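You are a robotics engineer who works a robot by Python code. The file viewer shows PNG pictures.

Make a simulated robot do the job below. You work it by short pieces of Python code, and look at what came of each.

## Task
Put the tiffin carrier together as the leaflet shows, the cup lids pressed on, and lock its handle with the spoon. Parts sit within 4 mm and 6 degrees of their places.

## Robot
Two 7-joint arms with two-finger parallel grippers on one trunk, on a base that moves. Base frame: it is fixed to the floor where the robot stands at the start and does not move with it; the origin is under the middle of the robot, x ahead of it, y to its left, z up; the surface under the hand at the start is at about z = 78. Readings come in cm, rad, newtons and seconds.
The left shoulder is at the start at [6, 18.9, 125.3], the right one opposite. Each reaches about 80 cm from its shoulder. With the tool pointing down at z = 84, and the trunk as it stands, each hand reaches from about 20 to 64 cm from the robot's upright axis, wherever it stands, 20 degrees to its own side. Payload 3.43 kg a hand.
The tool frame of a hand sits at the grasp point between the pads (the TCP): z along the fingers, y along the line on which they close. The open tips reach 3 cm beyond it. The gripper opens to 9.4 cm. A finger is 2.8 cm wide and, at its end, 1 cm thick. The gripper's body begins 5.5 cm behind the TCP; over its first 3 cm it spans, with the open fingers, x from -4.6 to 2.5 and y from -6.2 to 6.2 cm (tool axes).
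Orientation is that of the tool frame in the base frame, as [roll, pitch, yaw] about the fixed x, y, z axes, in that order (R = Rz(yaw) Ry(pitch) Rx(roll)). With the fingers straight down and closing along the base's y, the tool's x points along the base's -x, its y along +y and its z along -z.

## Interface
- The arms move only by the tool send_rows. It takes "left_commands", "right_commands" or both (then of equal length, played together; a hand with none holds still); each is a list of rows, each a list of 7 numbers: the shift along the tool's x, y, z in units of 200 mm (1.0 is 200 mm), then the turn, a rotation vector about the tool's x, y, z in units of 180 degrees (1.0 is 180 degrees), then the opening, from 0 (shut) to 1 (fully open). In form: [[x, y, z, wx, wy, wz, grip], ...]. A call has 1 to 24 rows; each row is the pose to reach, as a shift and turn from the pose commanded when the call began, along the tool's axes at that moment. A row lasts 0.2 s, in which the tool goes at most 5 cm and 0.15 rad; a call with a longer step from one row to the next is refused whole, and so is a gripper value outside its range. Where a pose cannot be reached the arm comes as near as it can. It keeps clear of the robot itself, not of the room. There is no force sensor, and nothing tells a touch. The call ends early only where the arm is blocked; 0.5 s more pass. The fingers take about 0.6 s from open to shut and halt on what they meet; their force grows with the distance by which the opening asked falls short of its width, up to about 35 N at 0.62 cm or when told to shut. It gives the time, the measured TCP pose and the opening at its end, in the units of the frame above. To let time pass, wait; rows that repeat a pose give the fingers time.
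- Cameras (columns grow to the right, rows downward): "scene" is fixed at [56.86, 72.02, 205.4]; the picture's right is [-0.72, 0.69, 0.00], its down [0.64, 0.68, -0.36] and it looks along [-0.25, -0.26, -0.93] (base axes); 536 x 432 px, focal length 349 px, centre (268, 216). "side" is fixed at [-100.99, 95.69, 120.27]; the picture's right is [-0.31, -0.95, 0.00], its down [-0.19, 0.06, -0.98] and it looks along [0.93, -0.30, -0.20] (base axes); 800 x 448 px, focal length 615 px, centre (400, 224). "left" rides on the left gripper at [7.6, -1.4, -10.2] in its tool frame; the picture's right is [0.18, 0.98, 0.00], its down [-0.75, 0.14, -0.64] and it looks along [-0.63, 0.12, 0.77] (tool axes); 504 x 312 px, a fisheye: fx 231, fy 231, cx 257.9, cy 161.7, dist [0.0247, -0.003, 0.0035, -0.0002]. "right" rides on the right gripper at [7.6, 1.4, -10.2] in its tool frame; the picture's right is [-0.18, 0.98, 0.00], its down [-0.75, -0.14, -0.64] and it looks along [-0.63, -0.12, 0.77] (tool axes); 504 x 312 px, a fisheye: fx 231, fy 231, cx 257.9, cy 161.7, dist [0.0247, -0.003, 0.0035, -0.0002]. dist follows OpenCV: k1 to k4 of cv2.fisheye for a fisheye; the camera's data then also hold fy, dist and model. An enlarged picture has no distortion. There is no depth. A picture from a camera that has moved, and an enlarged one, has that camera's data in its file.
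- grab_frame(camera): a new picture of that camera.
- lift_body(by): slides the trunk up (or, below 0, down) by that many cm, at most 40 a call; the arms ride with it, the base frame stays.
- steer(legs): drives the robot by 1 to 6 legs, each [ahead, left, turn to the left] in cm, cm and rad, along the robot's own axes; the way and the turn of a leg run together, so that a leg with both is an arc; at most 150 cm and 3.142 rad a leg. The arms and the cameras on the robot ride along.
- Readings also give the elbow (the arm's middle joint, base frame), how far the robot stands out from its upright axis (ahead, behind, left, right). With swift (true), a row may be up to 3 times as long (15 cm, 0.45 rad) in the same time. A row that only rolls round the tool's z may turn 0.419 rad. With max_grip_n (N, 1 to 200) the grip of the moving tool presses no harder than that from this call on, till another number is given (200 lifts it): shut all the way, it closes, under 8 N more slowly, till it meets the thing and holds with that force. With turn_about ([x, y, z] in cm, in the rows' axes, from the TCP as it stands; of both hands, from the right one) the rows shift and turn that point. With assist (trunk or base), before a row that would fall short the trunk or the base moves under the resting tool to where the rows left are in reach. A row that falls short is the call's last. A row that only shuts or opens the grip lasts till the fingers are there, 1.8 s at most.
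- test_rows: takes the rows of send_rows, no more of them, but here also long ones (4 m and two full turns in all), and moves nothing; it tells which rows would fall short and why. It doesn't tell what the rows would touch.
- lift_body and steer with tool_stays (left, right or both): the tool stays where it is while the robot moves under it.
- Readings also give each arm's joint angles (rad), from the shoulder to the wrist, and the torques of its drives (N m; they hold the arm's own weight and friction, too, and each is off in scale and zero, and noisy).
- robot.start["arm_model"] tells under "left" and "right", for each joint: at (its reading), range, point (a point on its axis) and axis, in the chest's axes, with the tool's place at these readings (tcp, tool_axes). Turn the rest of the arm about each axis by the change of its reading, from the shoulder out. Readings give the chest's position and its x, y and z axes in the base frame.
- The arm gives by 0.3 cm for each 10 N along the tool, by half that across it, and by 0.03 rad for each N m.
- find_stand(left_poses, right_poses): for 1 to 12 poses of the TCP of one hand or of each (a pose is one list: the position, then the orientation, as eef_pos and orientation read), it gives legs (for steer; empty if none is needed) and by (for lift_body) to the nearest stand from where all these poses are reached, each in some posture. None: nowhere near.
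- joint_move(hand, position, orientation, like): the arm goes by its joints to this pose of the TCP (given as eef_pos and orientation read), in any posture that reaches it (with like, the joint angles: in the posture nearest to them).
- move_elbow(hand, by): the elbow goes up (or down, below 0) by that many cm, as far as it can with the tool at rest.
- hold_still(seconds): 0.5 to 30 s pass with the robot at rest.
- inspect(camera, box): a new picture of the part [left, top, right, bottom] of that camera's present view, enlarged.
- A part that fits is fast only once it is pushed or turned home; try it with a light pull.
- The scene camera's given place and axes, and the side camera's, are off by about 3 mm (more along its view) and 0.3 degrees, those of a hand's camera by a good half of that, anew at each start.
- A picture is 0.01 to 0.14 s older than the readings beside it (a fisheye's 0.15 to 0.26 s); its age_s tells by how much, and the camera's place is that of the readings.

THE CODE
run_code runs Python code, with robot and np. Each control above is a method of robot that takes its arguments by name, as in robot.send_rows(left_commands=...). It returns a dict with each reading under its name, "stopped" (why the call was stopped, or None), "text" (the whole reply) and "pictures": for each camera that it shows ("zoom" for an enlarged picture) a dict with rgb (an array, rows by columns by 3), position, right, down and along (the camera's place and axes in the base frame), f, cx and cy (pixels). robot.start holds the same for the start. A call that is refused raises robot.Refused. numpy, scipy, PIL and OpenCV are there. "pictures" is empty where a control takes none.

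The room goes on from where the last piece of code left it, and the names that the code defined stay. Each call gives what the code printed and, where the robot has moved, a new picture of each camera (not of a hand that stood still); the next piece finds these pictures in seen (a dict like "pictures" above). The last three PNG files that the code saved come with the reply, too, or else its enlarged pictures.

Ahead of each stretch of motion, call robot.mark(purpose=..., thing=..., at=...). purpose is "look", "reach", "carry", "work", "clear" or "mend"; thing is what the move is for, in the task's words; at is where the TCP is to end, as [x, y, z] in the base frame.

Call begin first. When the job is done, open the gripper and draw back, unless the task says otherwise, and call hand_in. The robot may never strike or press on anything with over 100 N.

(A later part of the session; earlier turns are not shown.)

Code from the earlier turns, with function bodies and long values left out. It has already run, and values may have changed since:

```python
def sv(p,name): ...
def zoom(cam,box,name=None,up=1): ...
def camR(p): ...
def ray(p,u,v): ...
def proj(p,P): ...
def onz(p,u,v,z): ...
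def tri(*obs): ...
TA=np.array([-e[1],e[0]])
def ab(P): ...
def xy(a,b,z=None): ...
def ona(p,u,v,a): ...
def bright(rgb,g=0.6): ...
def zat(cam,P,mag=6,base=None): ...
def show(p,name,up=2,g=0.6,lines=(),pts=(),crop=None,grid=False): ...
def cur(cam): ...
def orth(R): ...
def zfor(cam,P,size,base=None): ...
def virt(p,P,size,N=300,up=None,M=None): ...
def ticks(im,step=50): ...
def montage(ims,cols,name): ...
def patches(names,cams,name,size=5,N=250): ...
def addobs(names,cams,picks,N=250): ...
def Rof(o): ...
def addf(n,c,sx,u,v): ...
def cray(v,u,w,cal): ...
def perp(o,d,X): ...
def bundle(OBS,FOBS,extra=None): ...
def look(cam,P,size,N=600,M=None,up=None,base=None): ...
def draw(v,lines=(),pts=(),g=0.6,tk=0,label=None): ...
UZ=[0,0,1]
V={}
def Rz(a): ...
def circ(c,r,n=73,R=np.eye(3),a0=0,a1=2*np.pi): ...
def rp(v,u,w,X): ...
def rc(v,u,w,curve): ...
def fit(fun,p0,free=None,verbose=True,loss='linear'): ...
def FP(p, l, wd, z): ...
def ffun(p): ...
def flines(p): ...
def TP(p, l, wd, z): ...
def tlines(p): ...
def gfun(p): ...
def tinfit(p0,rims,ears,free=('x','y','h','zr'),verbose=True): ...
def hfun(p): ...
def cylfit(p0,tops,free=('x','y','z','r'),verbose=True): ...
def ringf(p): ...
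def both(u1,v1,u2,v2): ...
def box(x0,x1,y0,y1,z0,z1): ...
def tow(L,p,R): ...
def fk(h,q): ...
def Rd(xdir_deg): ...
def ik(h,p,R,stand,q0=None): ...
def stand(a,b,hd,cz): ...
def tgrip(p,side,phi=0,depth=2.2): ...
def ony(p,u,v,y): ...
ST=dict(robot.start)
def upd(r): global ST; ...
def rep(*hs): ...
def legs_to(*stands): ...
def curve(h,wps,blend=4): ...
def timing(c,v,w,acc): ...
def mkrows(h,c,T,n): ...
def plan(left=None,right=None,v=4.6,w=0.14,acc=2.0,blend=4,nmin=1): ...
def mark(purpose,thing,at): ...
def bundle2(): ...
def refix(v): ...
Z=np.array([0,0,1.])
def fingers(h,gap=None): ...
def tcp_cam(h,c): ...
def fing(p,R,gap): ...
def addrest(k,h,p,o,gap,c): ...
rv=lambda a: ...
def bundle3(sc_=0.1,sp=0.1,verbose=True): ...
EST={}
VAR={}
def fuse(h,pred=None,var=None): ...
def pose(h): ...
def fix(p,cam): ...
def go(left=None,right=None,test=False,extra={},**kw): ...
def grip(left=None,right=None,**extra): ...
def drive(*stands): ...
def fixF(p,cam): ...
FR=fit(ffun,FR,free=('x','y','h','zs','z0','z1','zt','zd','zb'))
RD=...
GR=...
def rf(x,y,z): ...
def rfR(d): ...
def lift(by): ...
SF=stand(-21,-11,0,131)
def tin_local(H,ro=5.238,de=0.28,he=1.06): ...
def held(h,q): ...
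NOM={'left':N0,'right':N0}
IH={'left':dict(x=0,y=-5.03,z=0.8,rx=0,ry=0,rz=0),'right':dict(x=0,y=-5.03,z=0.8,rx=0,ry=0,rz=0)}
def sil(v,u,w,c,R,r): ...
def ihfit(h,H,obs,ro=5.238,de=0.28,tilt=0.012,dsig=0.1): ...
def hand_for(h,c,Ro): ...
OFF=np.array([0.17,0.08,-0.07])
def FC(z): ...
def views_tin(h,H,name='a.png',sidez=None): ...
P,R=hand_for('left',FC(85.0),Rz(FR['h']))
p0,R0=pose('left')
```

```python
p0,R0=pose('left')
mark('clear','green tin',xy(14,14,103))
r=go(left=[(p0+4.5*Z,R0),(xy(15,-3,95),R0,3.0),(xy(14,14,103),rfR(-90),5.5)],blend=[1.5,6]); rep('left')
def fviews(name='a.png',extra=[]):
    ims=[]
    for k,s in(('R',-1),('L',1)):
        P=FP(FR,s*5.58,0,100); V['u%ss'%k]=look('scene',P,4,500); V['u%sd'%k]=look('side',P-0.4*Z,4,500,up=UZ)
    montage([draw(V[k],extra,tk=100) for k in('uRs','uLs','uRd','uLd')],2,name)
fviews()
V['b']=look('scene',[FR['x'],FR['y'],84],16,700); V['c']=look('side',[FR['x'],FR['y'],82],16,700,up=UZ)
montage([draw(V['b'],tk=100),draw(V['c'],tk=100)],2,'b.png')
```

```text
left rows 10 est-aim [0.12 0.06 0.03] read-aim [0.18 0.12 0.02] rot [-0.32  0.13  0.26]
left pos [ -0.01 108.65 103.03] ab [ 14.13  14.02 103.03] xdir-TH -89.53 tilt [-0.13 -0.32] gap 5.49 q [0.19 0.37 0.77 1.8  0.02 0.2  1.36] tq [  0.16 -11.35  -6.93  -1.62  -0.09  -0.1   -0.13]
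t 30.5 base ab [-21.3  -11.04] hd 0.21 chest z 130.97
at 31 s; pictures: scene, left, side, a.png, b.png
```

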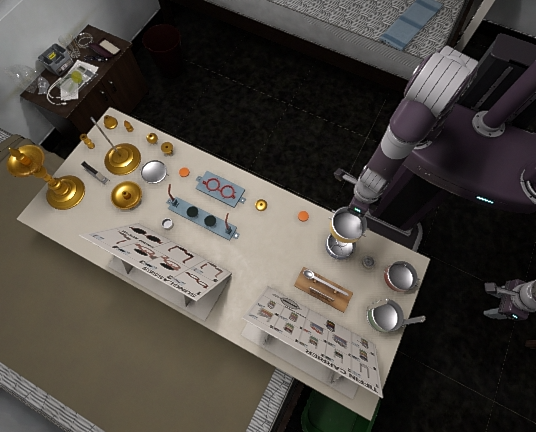

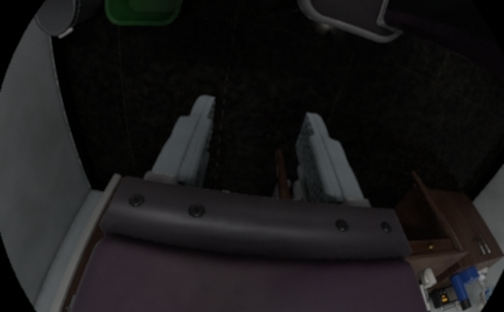

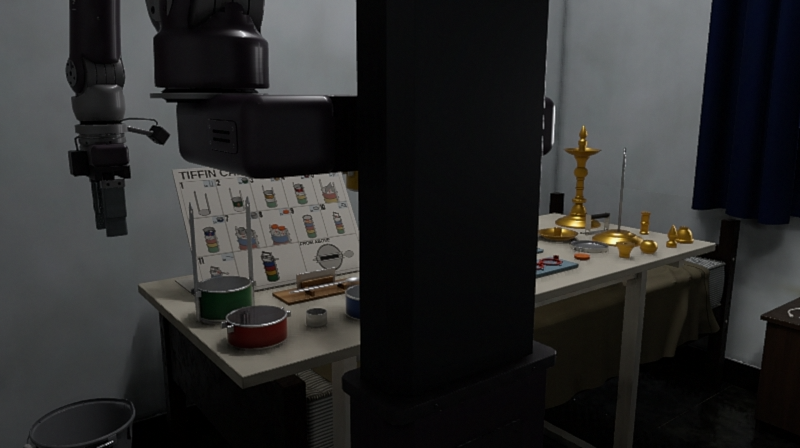

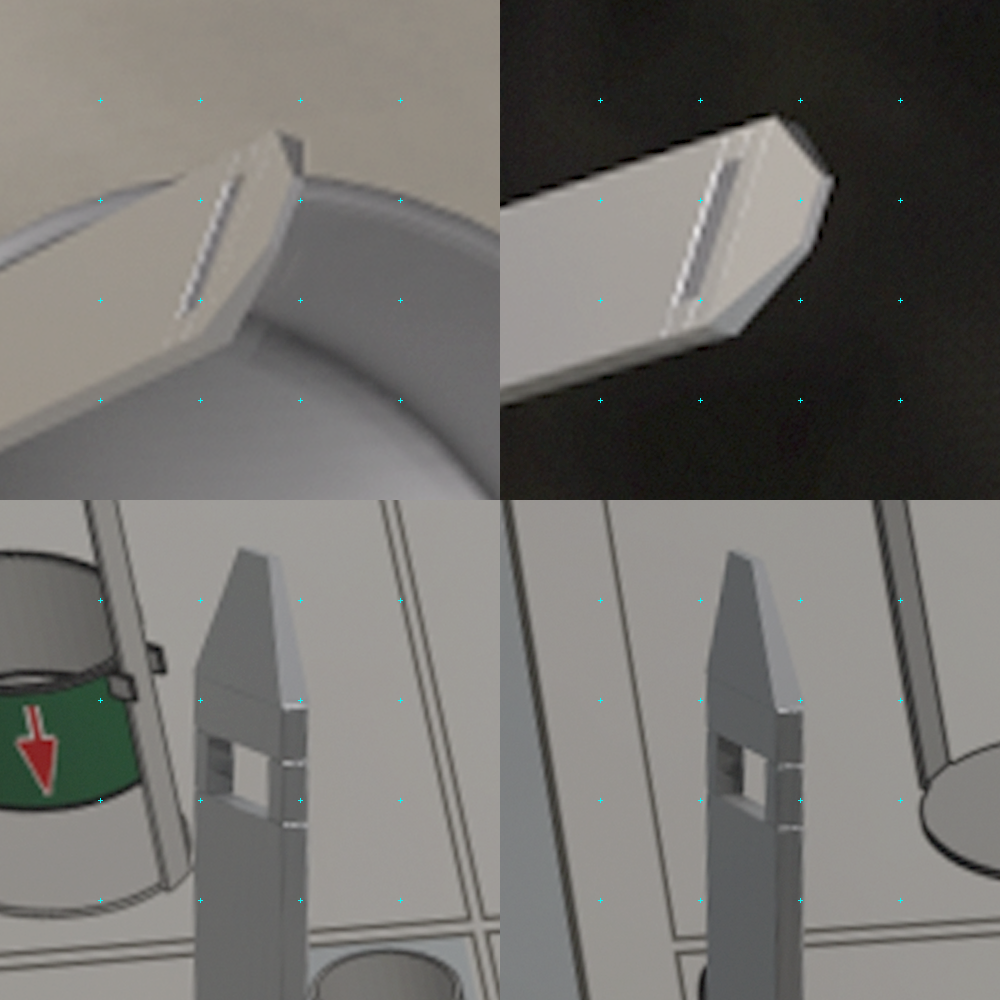

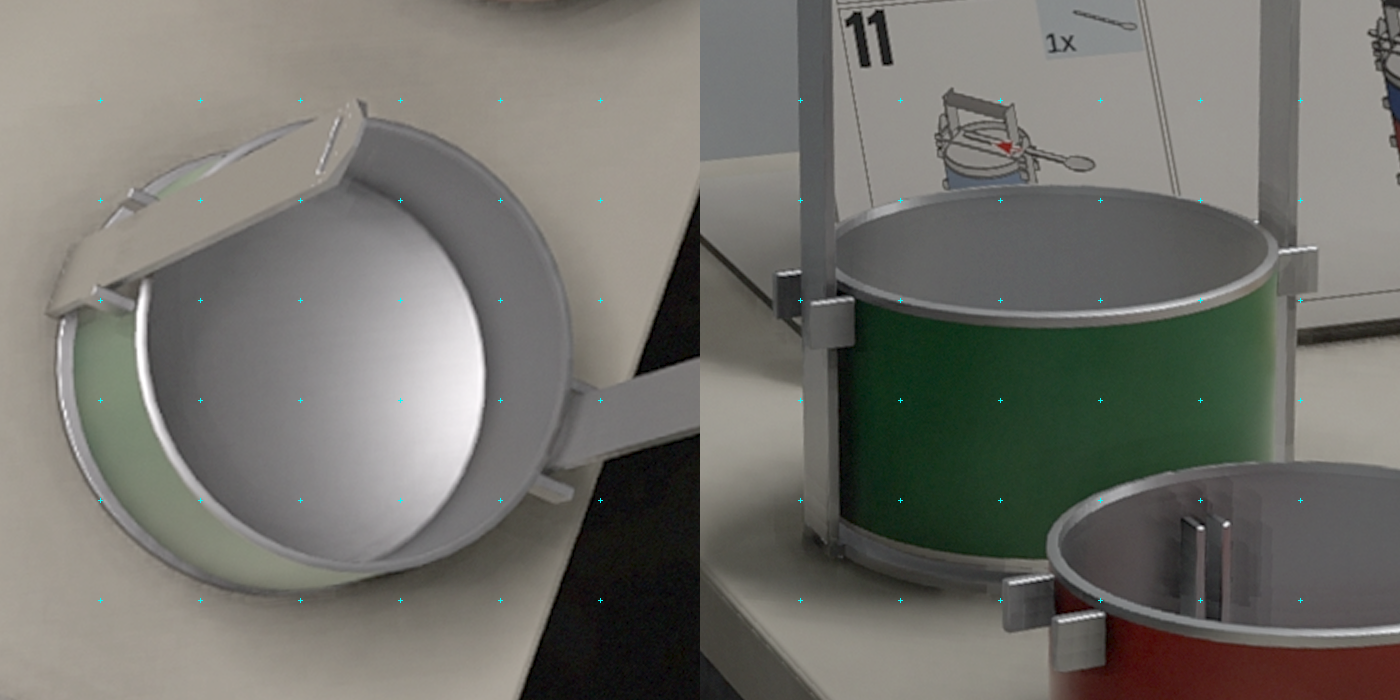

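```python
def frfit(pk,free=('x','y','h','dz'),p0=None):
    def f(p):
        si,so,hw,hh=p['si'],p['si']+p['t'],p['hw'],p['hh']; dz=p['dz']; zs,z0,z1=p['zs']+dz,p['z0']+dz,p['z1']+dz
        M={'uRs':[(-so,-hw,zs),(-si,hw,zs),(-so,-hh,z0),(-so,hh,z0)],'uLs':[(si,-hw,zs),(so,hw,zs)],
           'uRd':[(-si,hw,zs),(-si,-hw,zs),(-so,-hw,zs),(-si,hh,z1),(-si,-hh,z1),(-si,hh,z0),(-si,-hh,z0)],
           'uLd':[(so,hw,zs),(so,-hw,zs),(si,-hw,zs),(so,hh,z1),(so,-hh,z1),(so,hh,z0),(so,-hh,z0)]}
        return [rp(V[k],q[0]%500,q[1]%500,FP(p,*m)) for k in pk for q,m in zip(pk[k],M[k]) if q]
    p=fit(f,dict(p0 or FR,dz=0),free)
    for k in('zs','z0','z1','zt','zd','zb'): p[k]+=p['dz']
    print('frame ab',ab([p['x'],p['y']]),np.degrees(p['h'])); return p
pk={'uRs':[(278,131),(232,342),(233,175),(180,313)],'uLs':[(775,116),(738,335)],'uRd':[(195,670),(283,707),(307,705),(207,729),(270,752),(207,791),(270,815)],'uLd':[(708,672),(778,711),(803,709),(716,728),(766,752),(716,792),(766,816)]}
print(FR['x'],FR['y'])
FR=frfit(pk,free=('x','y','h','dz','si','t','hw','hh'))
a,b=V['b'],V['c']
GS=tinfit(dict(GR,x=FR['x'],y=FR['y'],zr=84.4),[(a,134,330),(a,360,573),(a,572,350),(a,480,165),(a,200,492),(b,579,250),(b,360,185),(b,360,318)],[(a,133,191,-1,-1),(a,95,290,-1,1),(a,572,492,1,1),(b,77,273,1,1),(b,113,303,1,-1),(b,617,248,-1,-1)])
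montage([draw(V[k],flines(FR)) for k in('uRs','uLs','uRd','uLd')],2,'c.png')
P,R=hand_for('right',FC(101.2+0.5+4.55),Rz(FR['h'])); p0,R0=pose('right')
print(ab(P))
wr=[(P+2.2*Z,R),(P,R)]
rows=go(right=wr,blend=1.8,test=True)
```

```text
19.809980744806975 91.98298159036062
{'x': 19.688, 'y': 91.934, 'h': 0.331, 'si': 5.443, 't': 0.262, 'hw': 0.883, 'zs': 100.102, 'z0': 99.184, 'z1': 99.691, 'hh': 0.622, 'zt': 101.203, 'tw': 0.28, 'ti': 0.1, 'to': 0.06, 'zd': 78.27, 'zb': 78.02, 'rd': 5.387, 'dz': 0.006} rms 0.014 max 0.05
frame ab [27.55 -8.05] 18.945028990886012
{'x': 19.688, 'y': 91.968, 'h': 0.332, 'zr': 84.458, 'ro': 5.238, 'de': 0.281, 'le': 6.114, 'we': 1.205, 'he': 1.058, 'zb': 78.0} rms 0.034 max 0.102
h deg 19.04949709689946 ab [27.57 -8.02]
[ 22.66  -8.15 106.99]
rows 10
every row is in reach
at 31 s; pictures: scene, side, c.png
```

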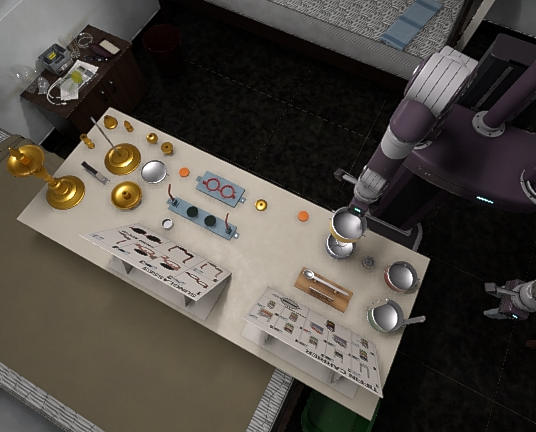

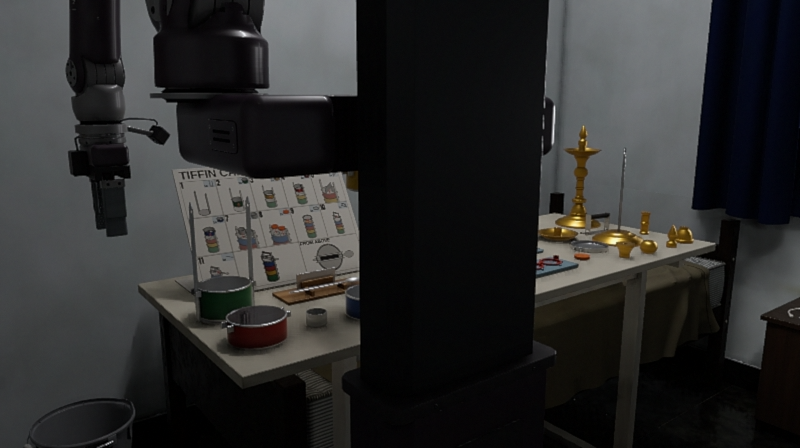

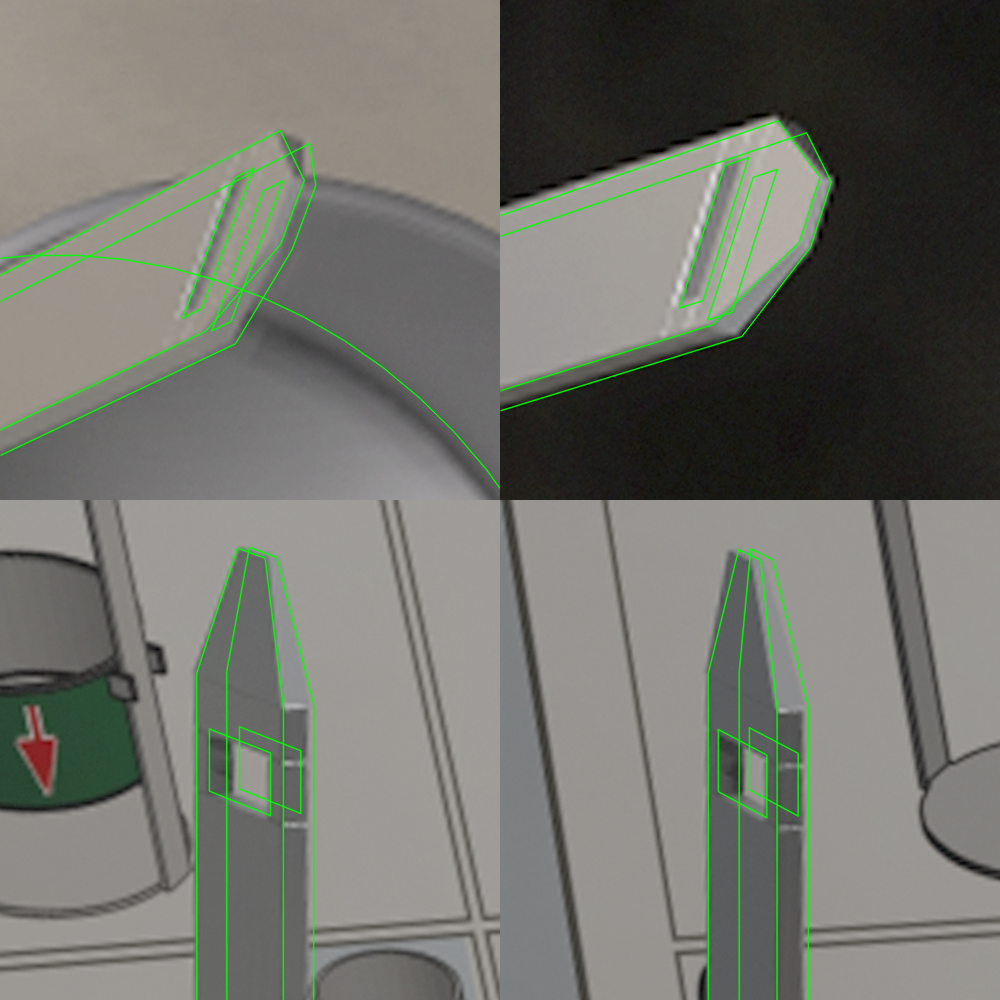

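```python
FR.update(ti=0.17,to=0.0,t=0.24,si=5.46)
mark('carry','yellow tin',hand_for('right',FC(88.7),Rz(FR['h']))[0])
r=go(right=[(P+2.5*Z,R),(P,R)],blend=1.5,v=[4.6,1.0]); rep('right')
views_tin('right',4.55)
```

```text
right rows 11 est-aim [-0.03 -0.09 -0.03] read-aim [ 0.04 -0.14 -0.04] rot [ 0.04 -0.16 -0.07]
right pos [ 15.05  90.21 106.96] ab [ 22.6   -8.23 106.96] xdir-TH -88.44 tilt [ 1.04 -0.03] gap 0.41 q [-0.51  0.75  0.23  1.6  -0.02  0.55 -1.06] tq [ -0.12 -21.54  -7.24  -4.89  -0.06   0.03  -0.01]
t 33.7 base ab [-21.3  -11.04] hd 0.21 chest z 131.08
at 34 s; pictures: scene, right, side, a.png, b.png
```

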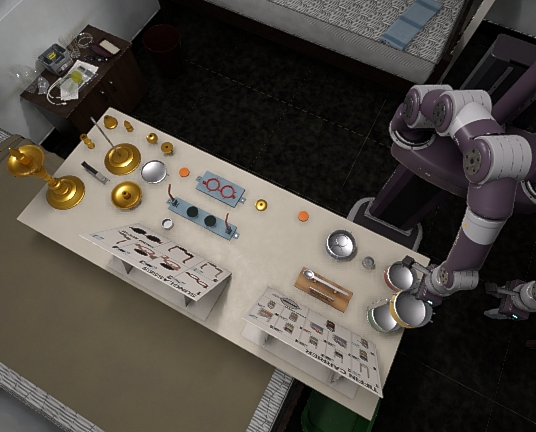

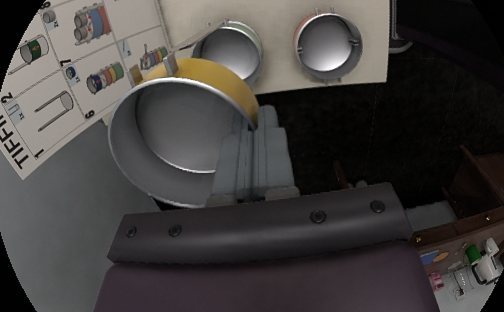

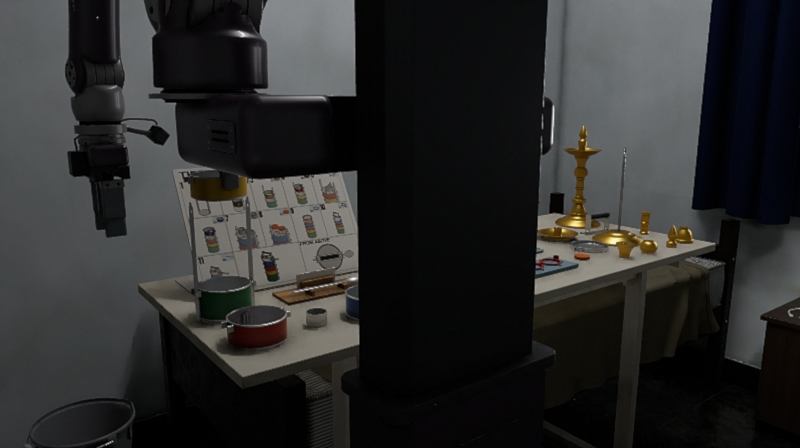

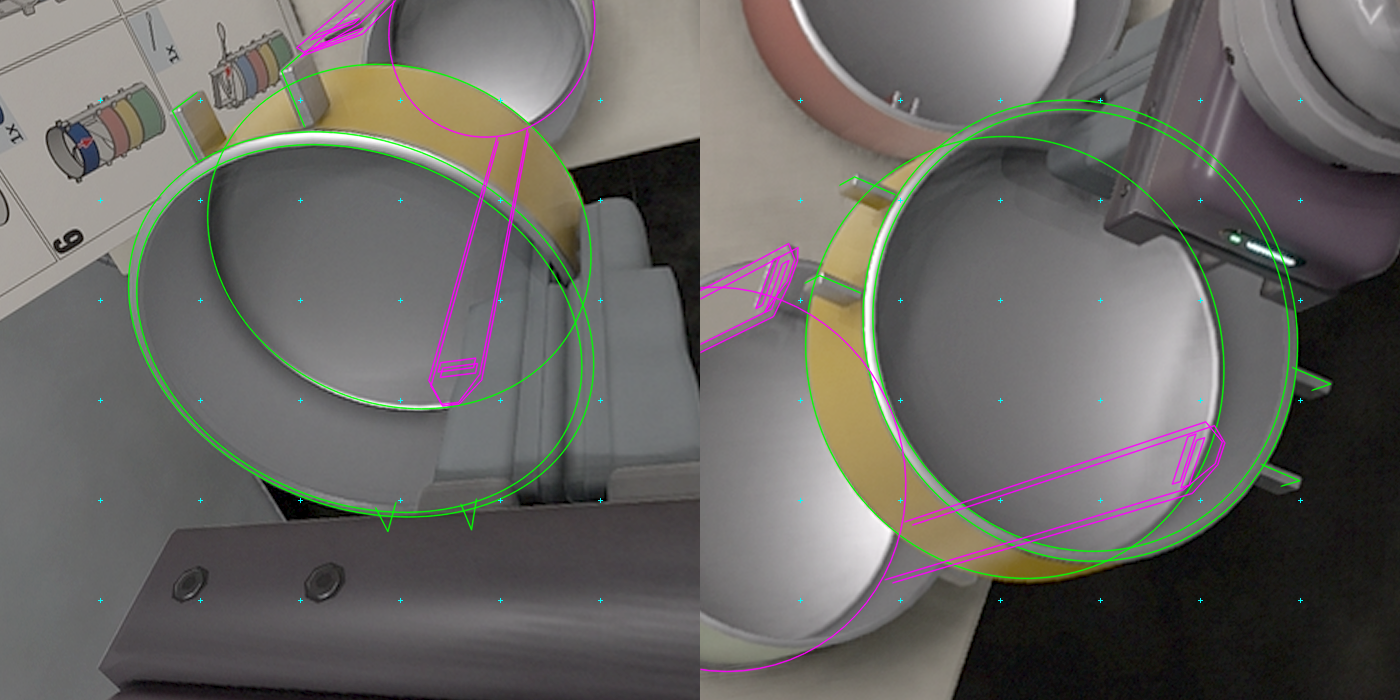

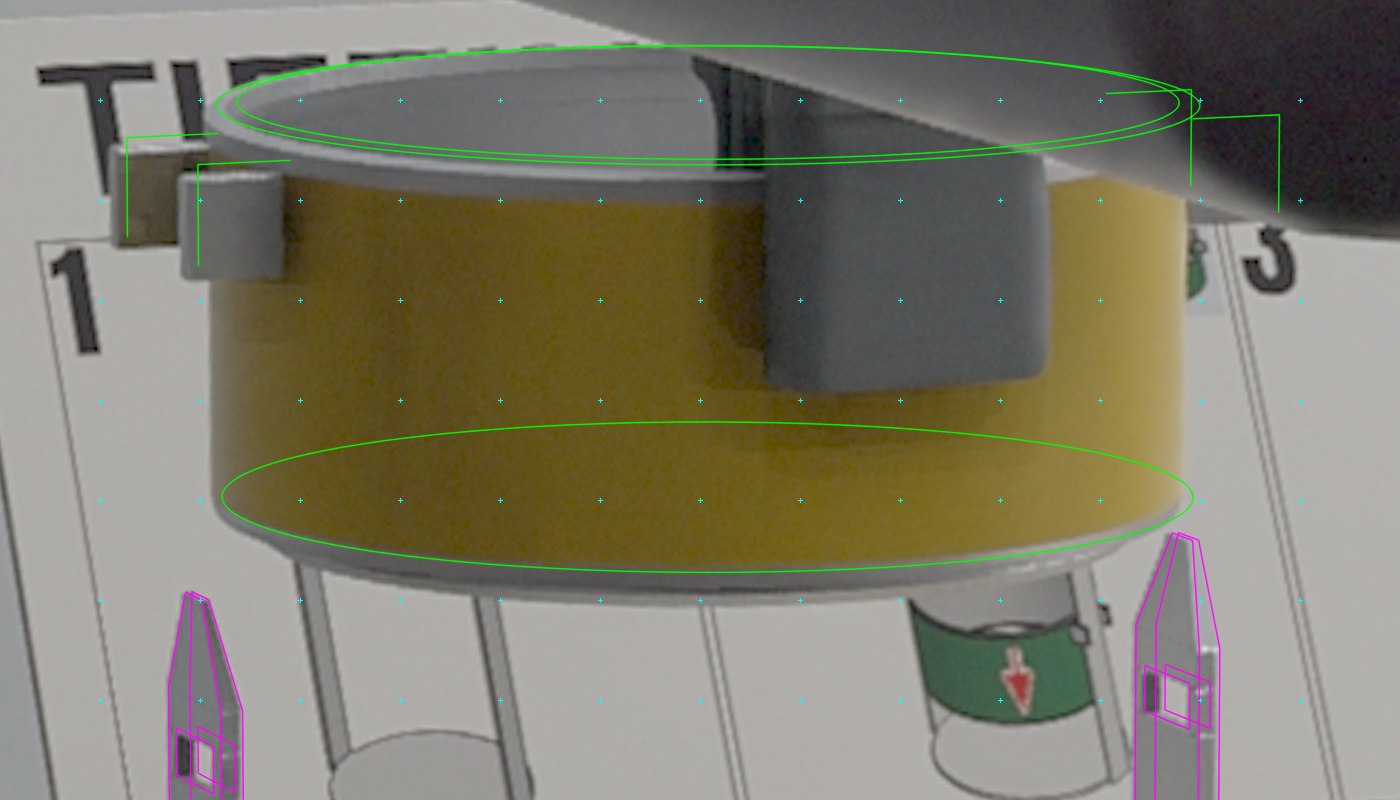

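```python
def bump(h,d): EST[h]=(EST[h][0]+np.array(d,float),EST[h][1]); VAR[h]=0.002
bump('right',[-0.01,0.09,-0.13])
P,R=hand_for('right',FC(98.0),Rz(FR['h'])); p0,R0=pose('right')
r=go(right=[(np.r_[P[:2],p0[2]-1.0],R),(P,R)],v=[0.7,1.3],blend=0.3,acc=0.8); rep('right')
views_tin('right',4.55)
```

```text
right rows 9 est-aim [-0.04 -0.    0.06] read-aim [-0.06  0.04  0.07] rot [ 0.01 -0.13 -0.07]
right pos [15.03 90.29 98.8 ] ab [22.62 -8.14 98.8 ] xdir-TH -88.45 tilt [ 1.01 -0.06] gap 0.41 q [-0.52  0.94  0.28  1.5  -0.03  0.41 -1.04] tq [ -0.4  -21.9   -7.14  -4.59  -0.02  -0.01   0.01]
t 35.9 base ab [-21.3  -11.04] hd 0.21 chest z 131.08
at 36 s; pictures: scene, right, side, a.png, b.png
```

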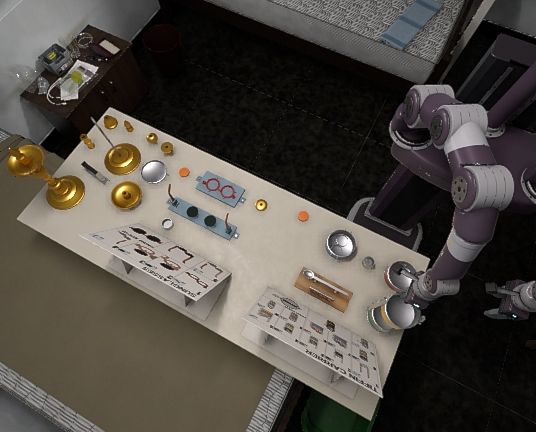

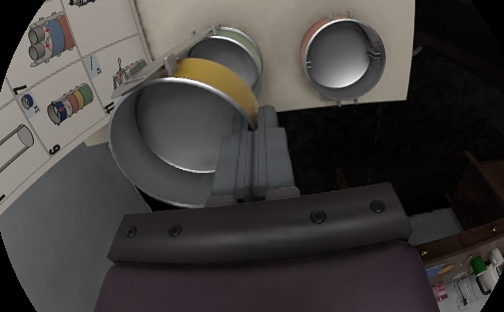

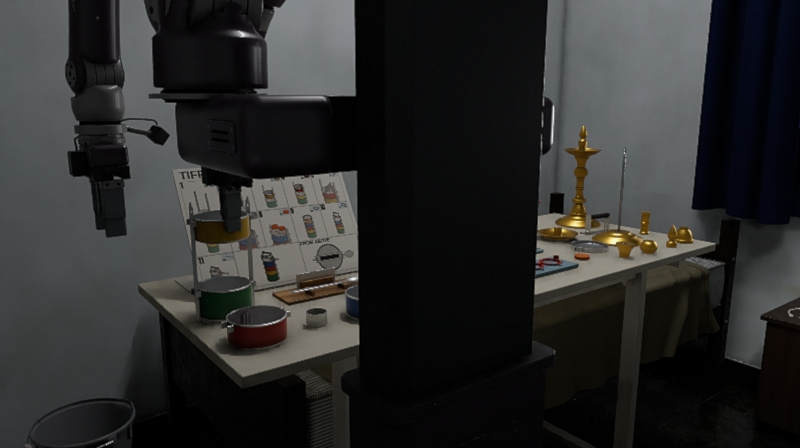

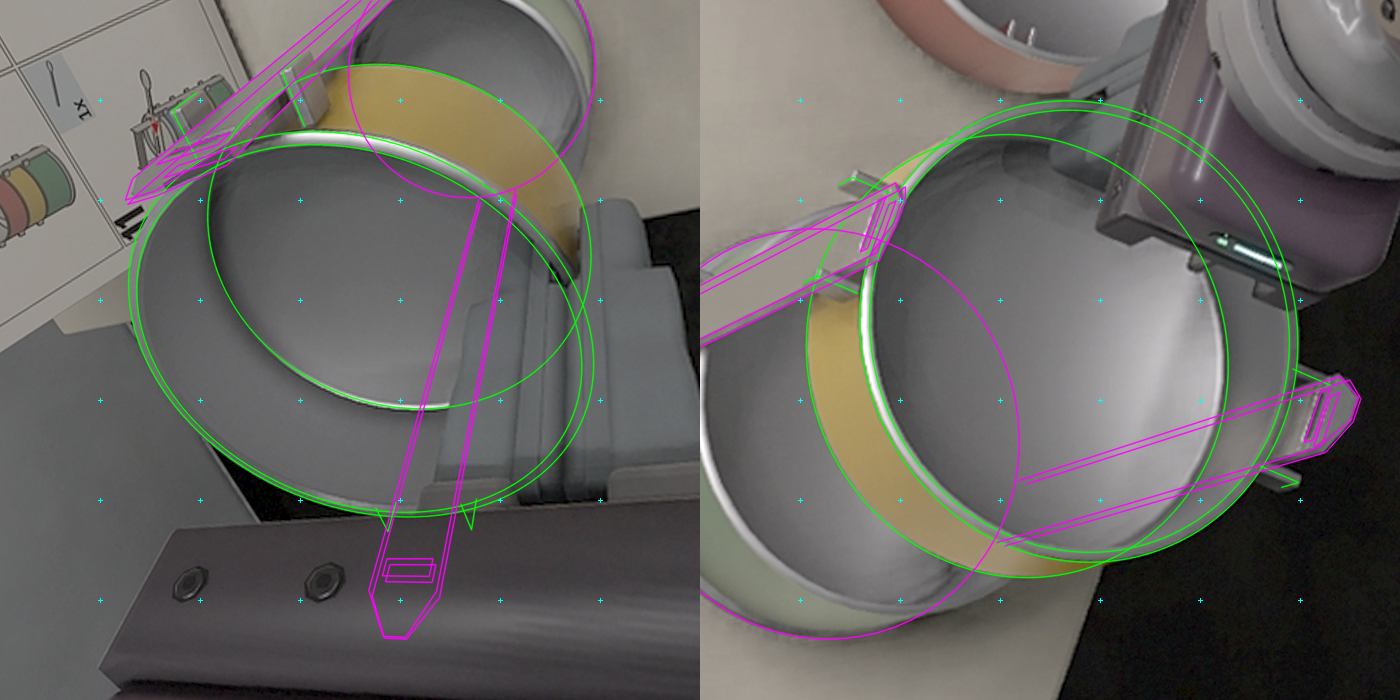

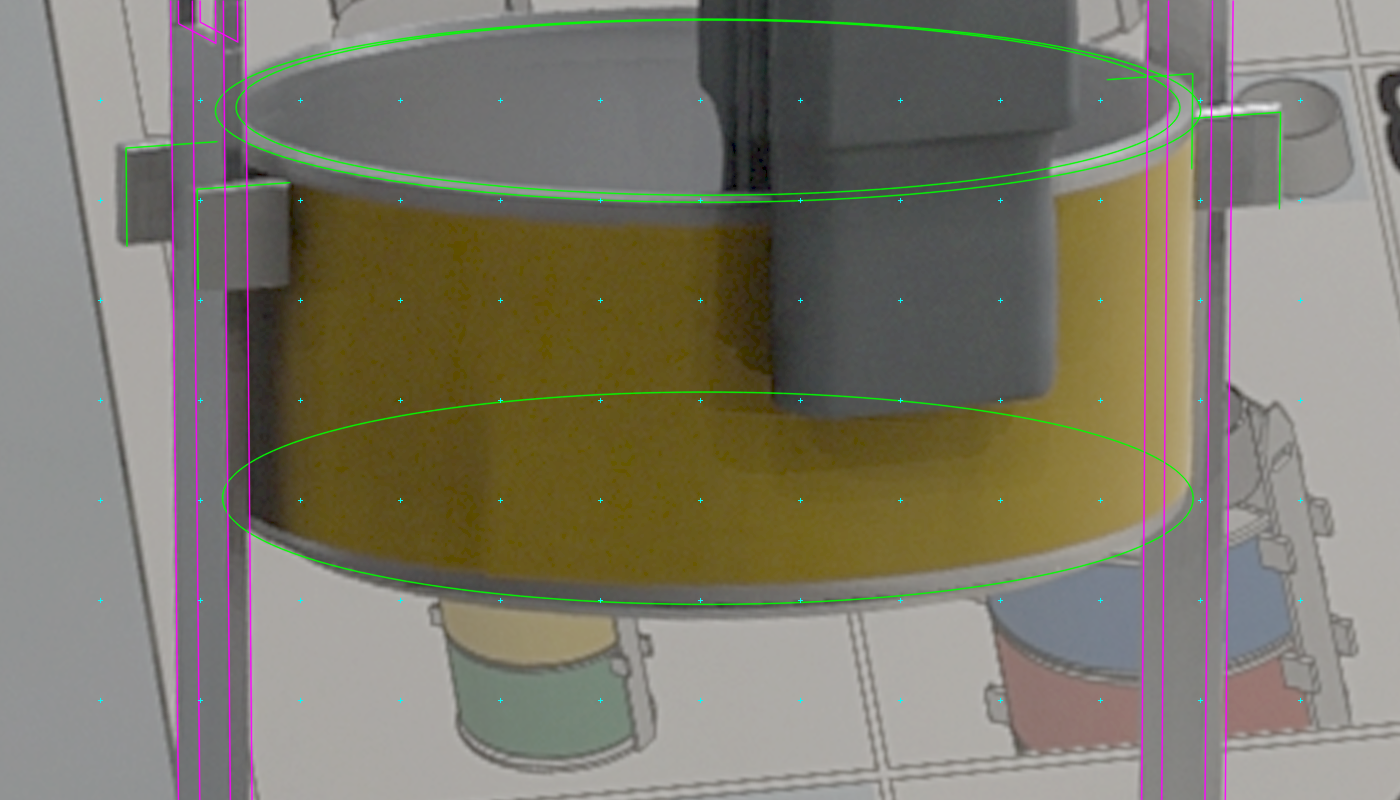

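```python
bump('right',[-0.1,-0.02,0.05])
P,R=hand_for('right',FC(88.9)+[0.04,0.01,0],Rz(FR['h'])); p0,R0=pose('right')
r=go(right=[(np.r_[P[:2],p0[2]-2.0],R),(P+1.0*Z,R),(P,R)],v=[1.2,1.6,0.5],blend=0.3,acc=0.8); rep('right')
views_tin('right',4.55)
```

```text
right rows 10 est-aim [ 0.07 -0.02  0.02] read-aim [ 0.15  0.02 -0.02] rot [-0.08  0.07 -0.11]
right pos [15.18 90.28 89.65] ab [22.75 -8.2  89.65] xdir-TH -88.48 tilt [ 0.81 -0.15] gap 0.4 q [-0.51  1.21  0.29  1.29 -0.04  0.34 -1.05] tq [  0.34 -21.96  -6.61  -3.84  -0.14   0.1    0.05]
t 38.2 base ab [-21.3  -11.04] hd 0.21 chest z 131.09
at 38 s; pictures: scene, right, side, a.png, b.png
```

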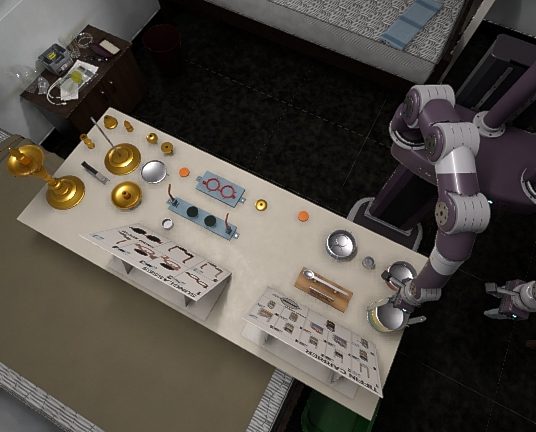

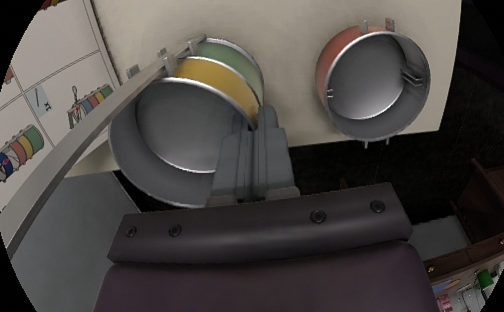

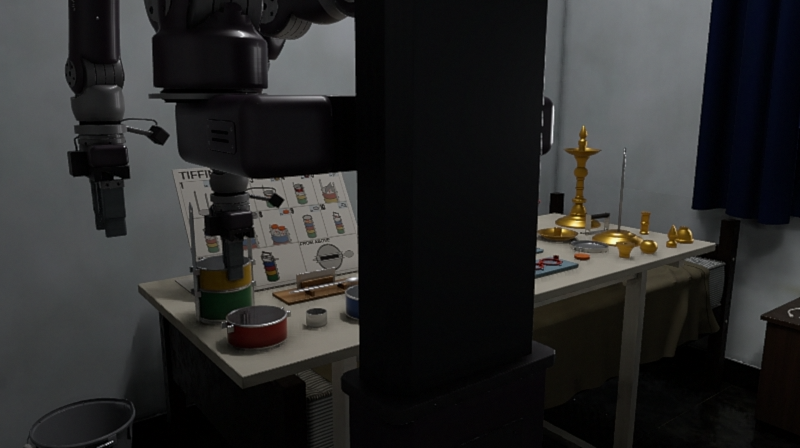

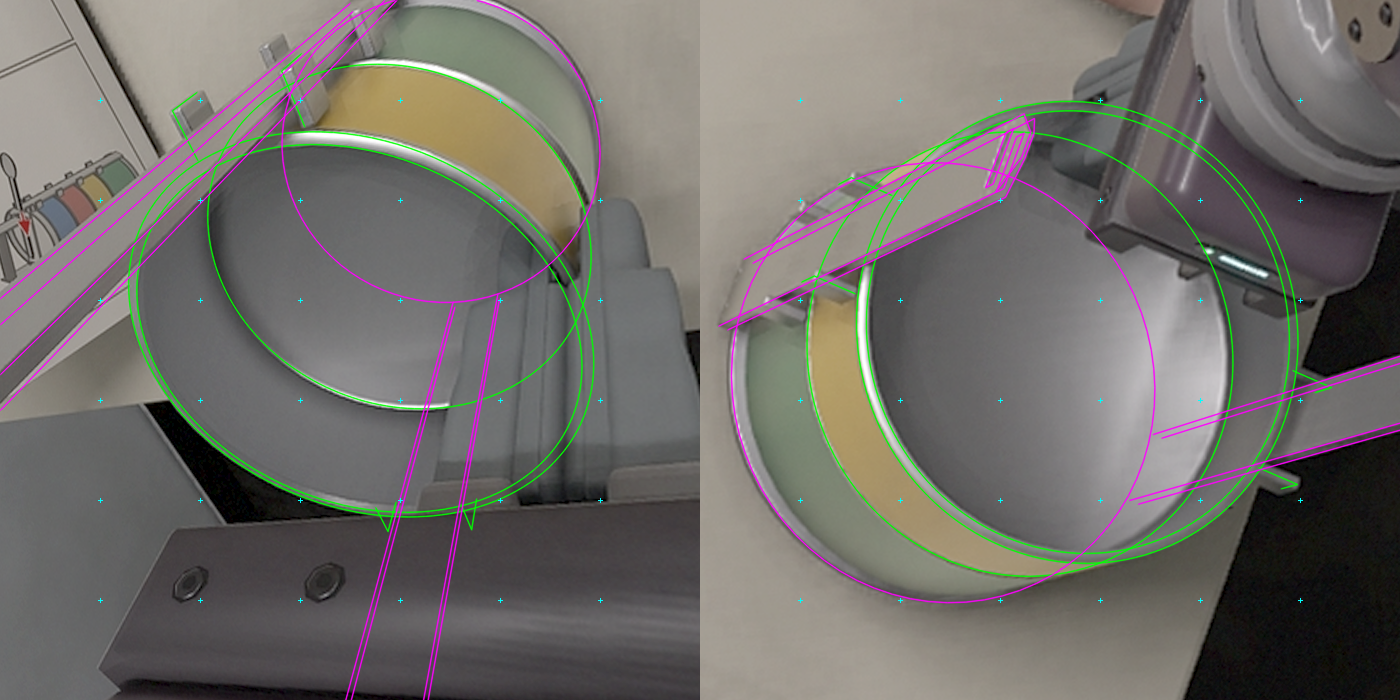

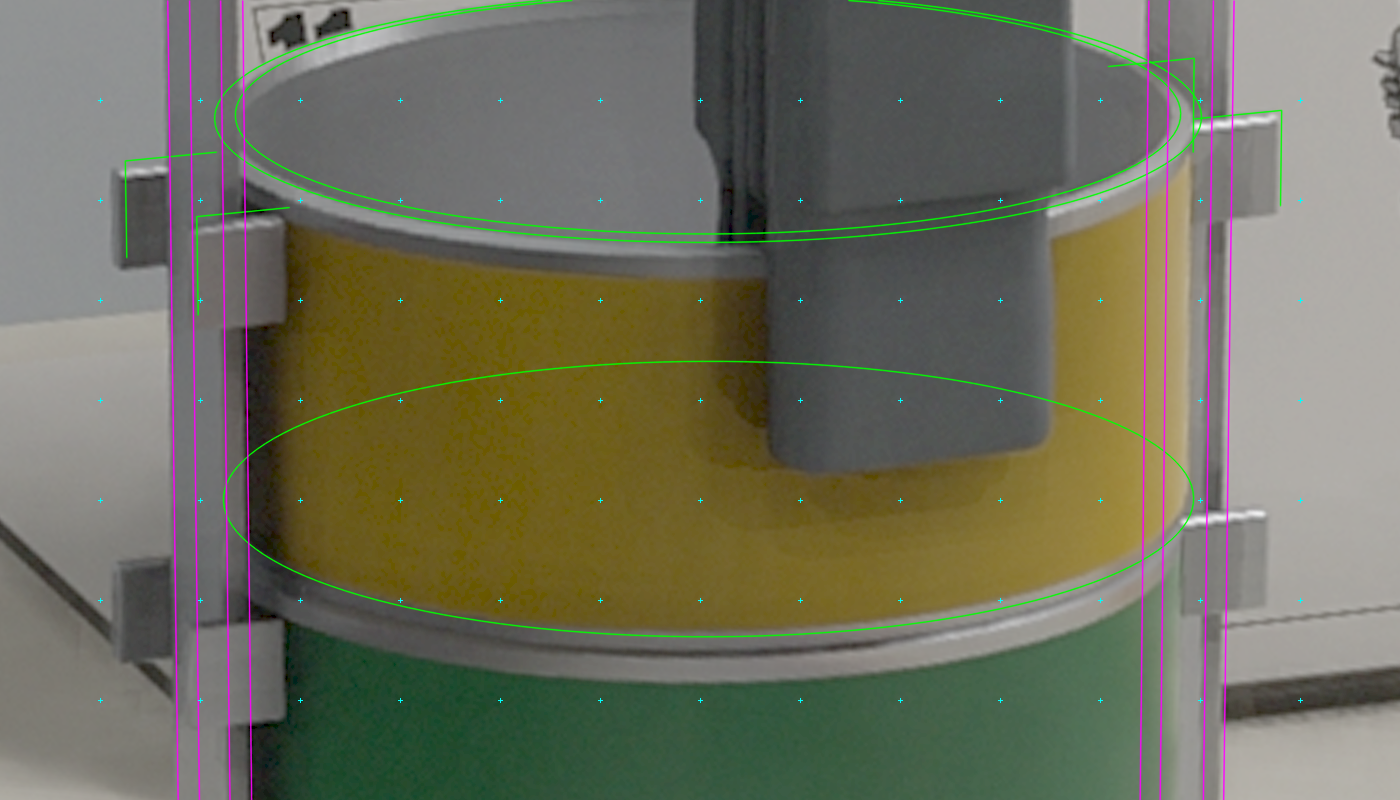

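```python
mark('clear','yellow tin',pose('right')[0]+3.5*Z)
r=grip(right=2.2)
RD2=dict(RD,x=RD['x']+OFF[0],y=RD['y']+OFF[1],zr=RD['zr']+OFF[2])
PHI=32; PR=tgrip(RD2,-1,PHI); RR=Rd(np.degrees(RD['h'])+PHI-90); print(ab(PR),ik('right',PR,RR,SF))
p0,R0=pose('right')
mark('reach','red tin',PR)
r=go(right=[(p0+4*Z,R0),(PR+9*Z,RR),(PR+3.5*Z,RR)],blend=[1.5,4],v=[2.5,4.6,2.5]); rep('right')
def ribs(p):
    return [np.array([TP(p,t*0.33,s*5.0,p['zr']-1),TP(p,t*0.33,s*4.29,p['zr']-1),TP(p,t*0.33,s*4.29,p['zr']-4)]) for s in(-1,1) for t in(-1,1)]
V['a']=look('right',[RD2['x'],RD2['y'],82],16,700); V['c']=look('side',[FR['x'],FR['y'],85],16,700,up=UZ)
montage([draw(V['a'],tlines(RD2)+ribs(RD2)+fingers('right'),tk=100),draw(V['c'],tlines(dict(GS,zr=88.78,zb=84.3)),tk=100)],2,'a.png')
```

```text
[  8.13 -10.84  83.29] (array([-0.68,  0.99,  0.95,  1.2 , -0.73,  0.  , -0.8 ]), 0.0)
right rows 10 est-aim [-0.06 -0.11 -0.07] read-aim [-0.18 -0.27 -0.13] rot [-0.04  0.05  0.32]
right pos [ 2.06 83.06 86.72] ab [  8.03 -10.92  86.72] xdir-TH -53.24 tilt [-0.05 -0.04] gap 2.22 q [-0.67  1.12  0.5   1.66 -0.01 -0.13 -1.52] tq [ -0.43 -19.19  -4.06  -0.48   0.08   0.02  -0.06]
t 41.2 base ab [-21.3  -11.04] hd 0.21 chest z 131.73
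at 41 s; pictures: scene, right, side, a.png
```

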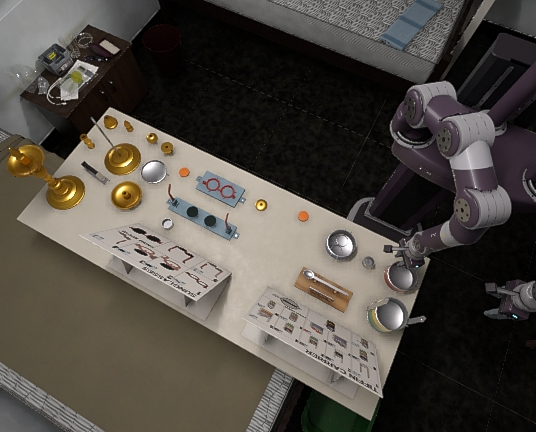

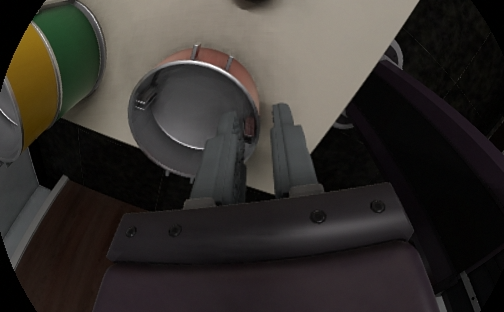

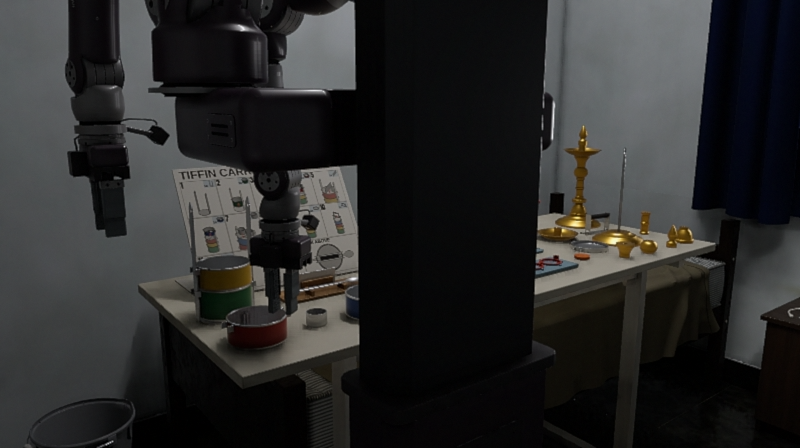

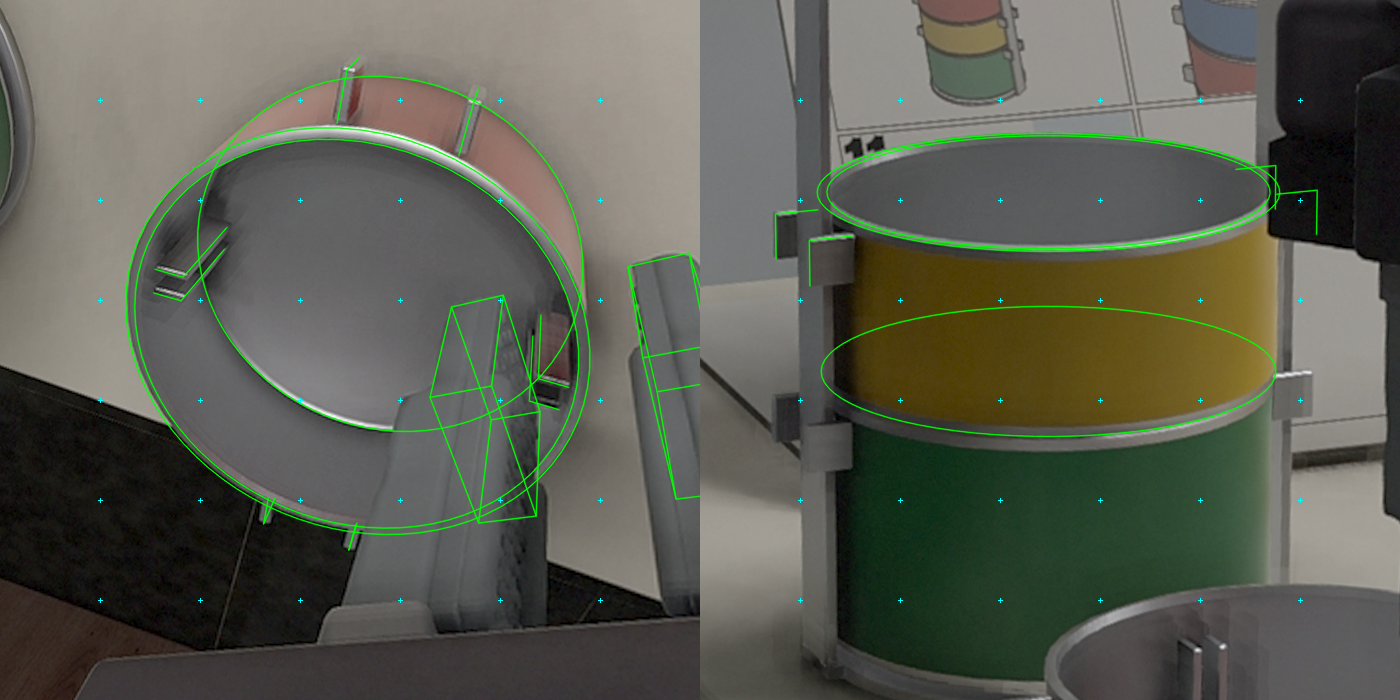

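```python
r=go(right=[(PR,RR,1.7)],v=1.5); r=grip(right=0); print(ST['right_finger_gap'])
p0,R0=pose('right'); NOM['right']=R0.T@Rz(RD['h'])
IH['right']=dict(x=0.02,y=-5.07,z=0.86,rx=-0.012,ry=0,rz=0)
P,R=hand_for('right',FC(101.2+0.8+4.55),Rz(FR['h']))
if 0.25<ST['right_finger_gap']<0.6:
    mark('carry','red tin',hand_for('right',FC(93.1),Rz(FR['h']))[0])
    r=go(right=[(np.r_[p0[:2]+TA*2,P[2]+2.5],R),(P+2.5*Z,R),(P,R)],blend=[7,1.5],v=[4.6,4.6,1.0]); rep('right')
def rib_local(): return [np.array([[s*5.0,t*0.33,-1],[s*4.29,t*0.33,-1],[s*4.29,t*0.33,-4]]) for s in(-1,1) for t in(-1,1)]
views_tin('right',4.55)
```

```text
right rows 4 est-aim [ 0.03  0.   -0.03] read-aim [ 0.17  0.03 -0.09] rot [ 0.19 -0.04  0.04]
0.33
right rows 13 est-aim [-0.04  0.01  0.03] read-aim [-0.06  0.04  0.06] rot [-0.04 -0.08  0.1 ]
right pos [ 16.61  88.09 107.3 ] ab [ 23.42 -10.73 107.3 ] xdir-TH -57.31 tilt [0.51 0.6 ] gap 0.33 q [-0.45  0.73  0.25  1.61  0.    0.53 -1.69] tq [  0.01 -21.38  -7.19  -4.84   0.04  -0.02  -0.08]
t 46.4 base ab [-21.3  -11.04] hd 0.21 chest z 131.28
at 46 s; pictures: scene, right, side, a.png, b.png
```

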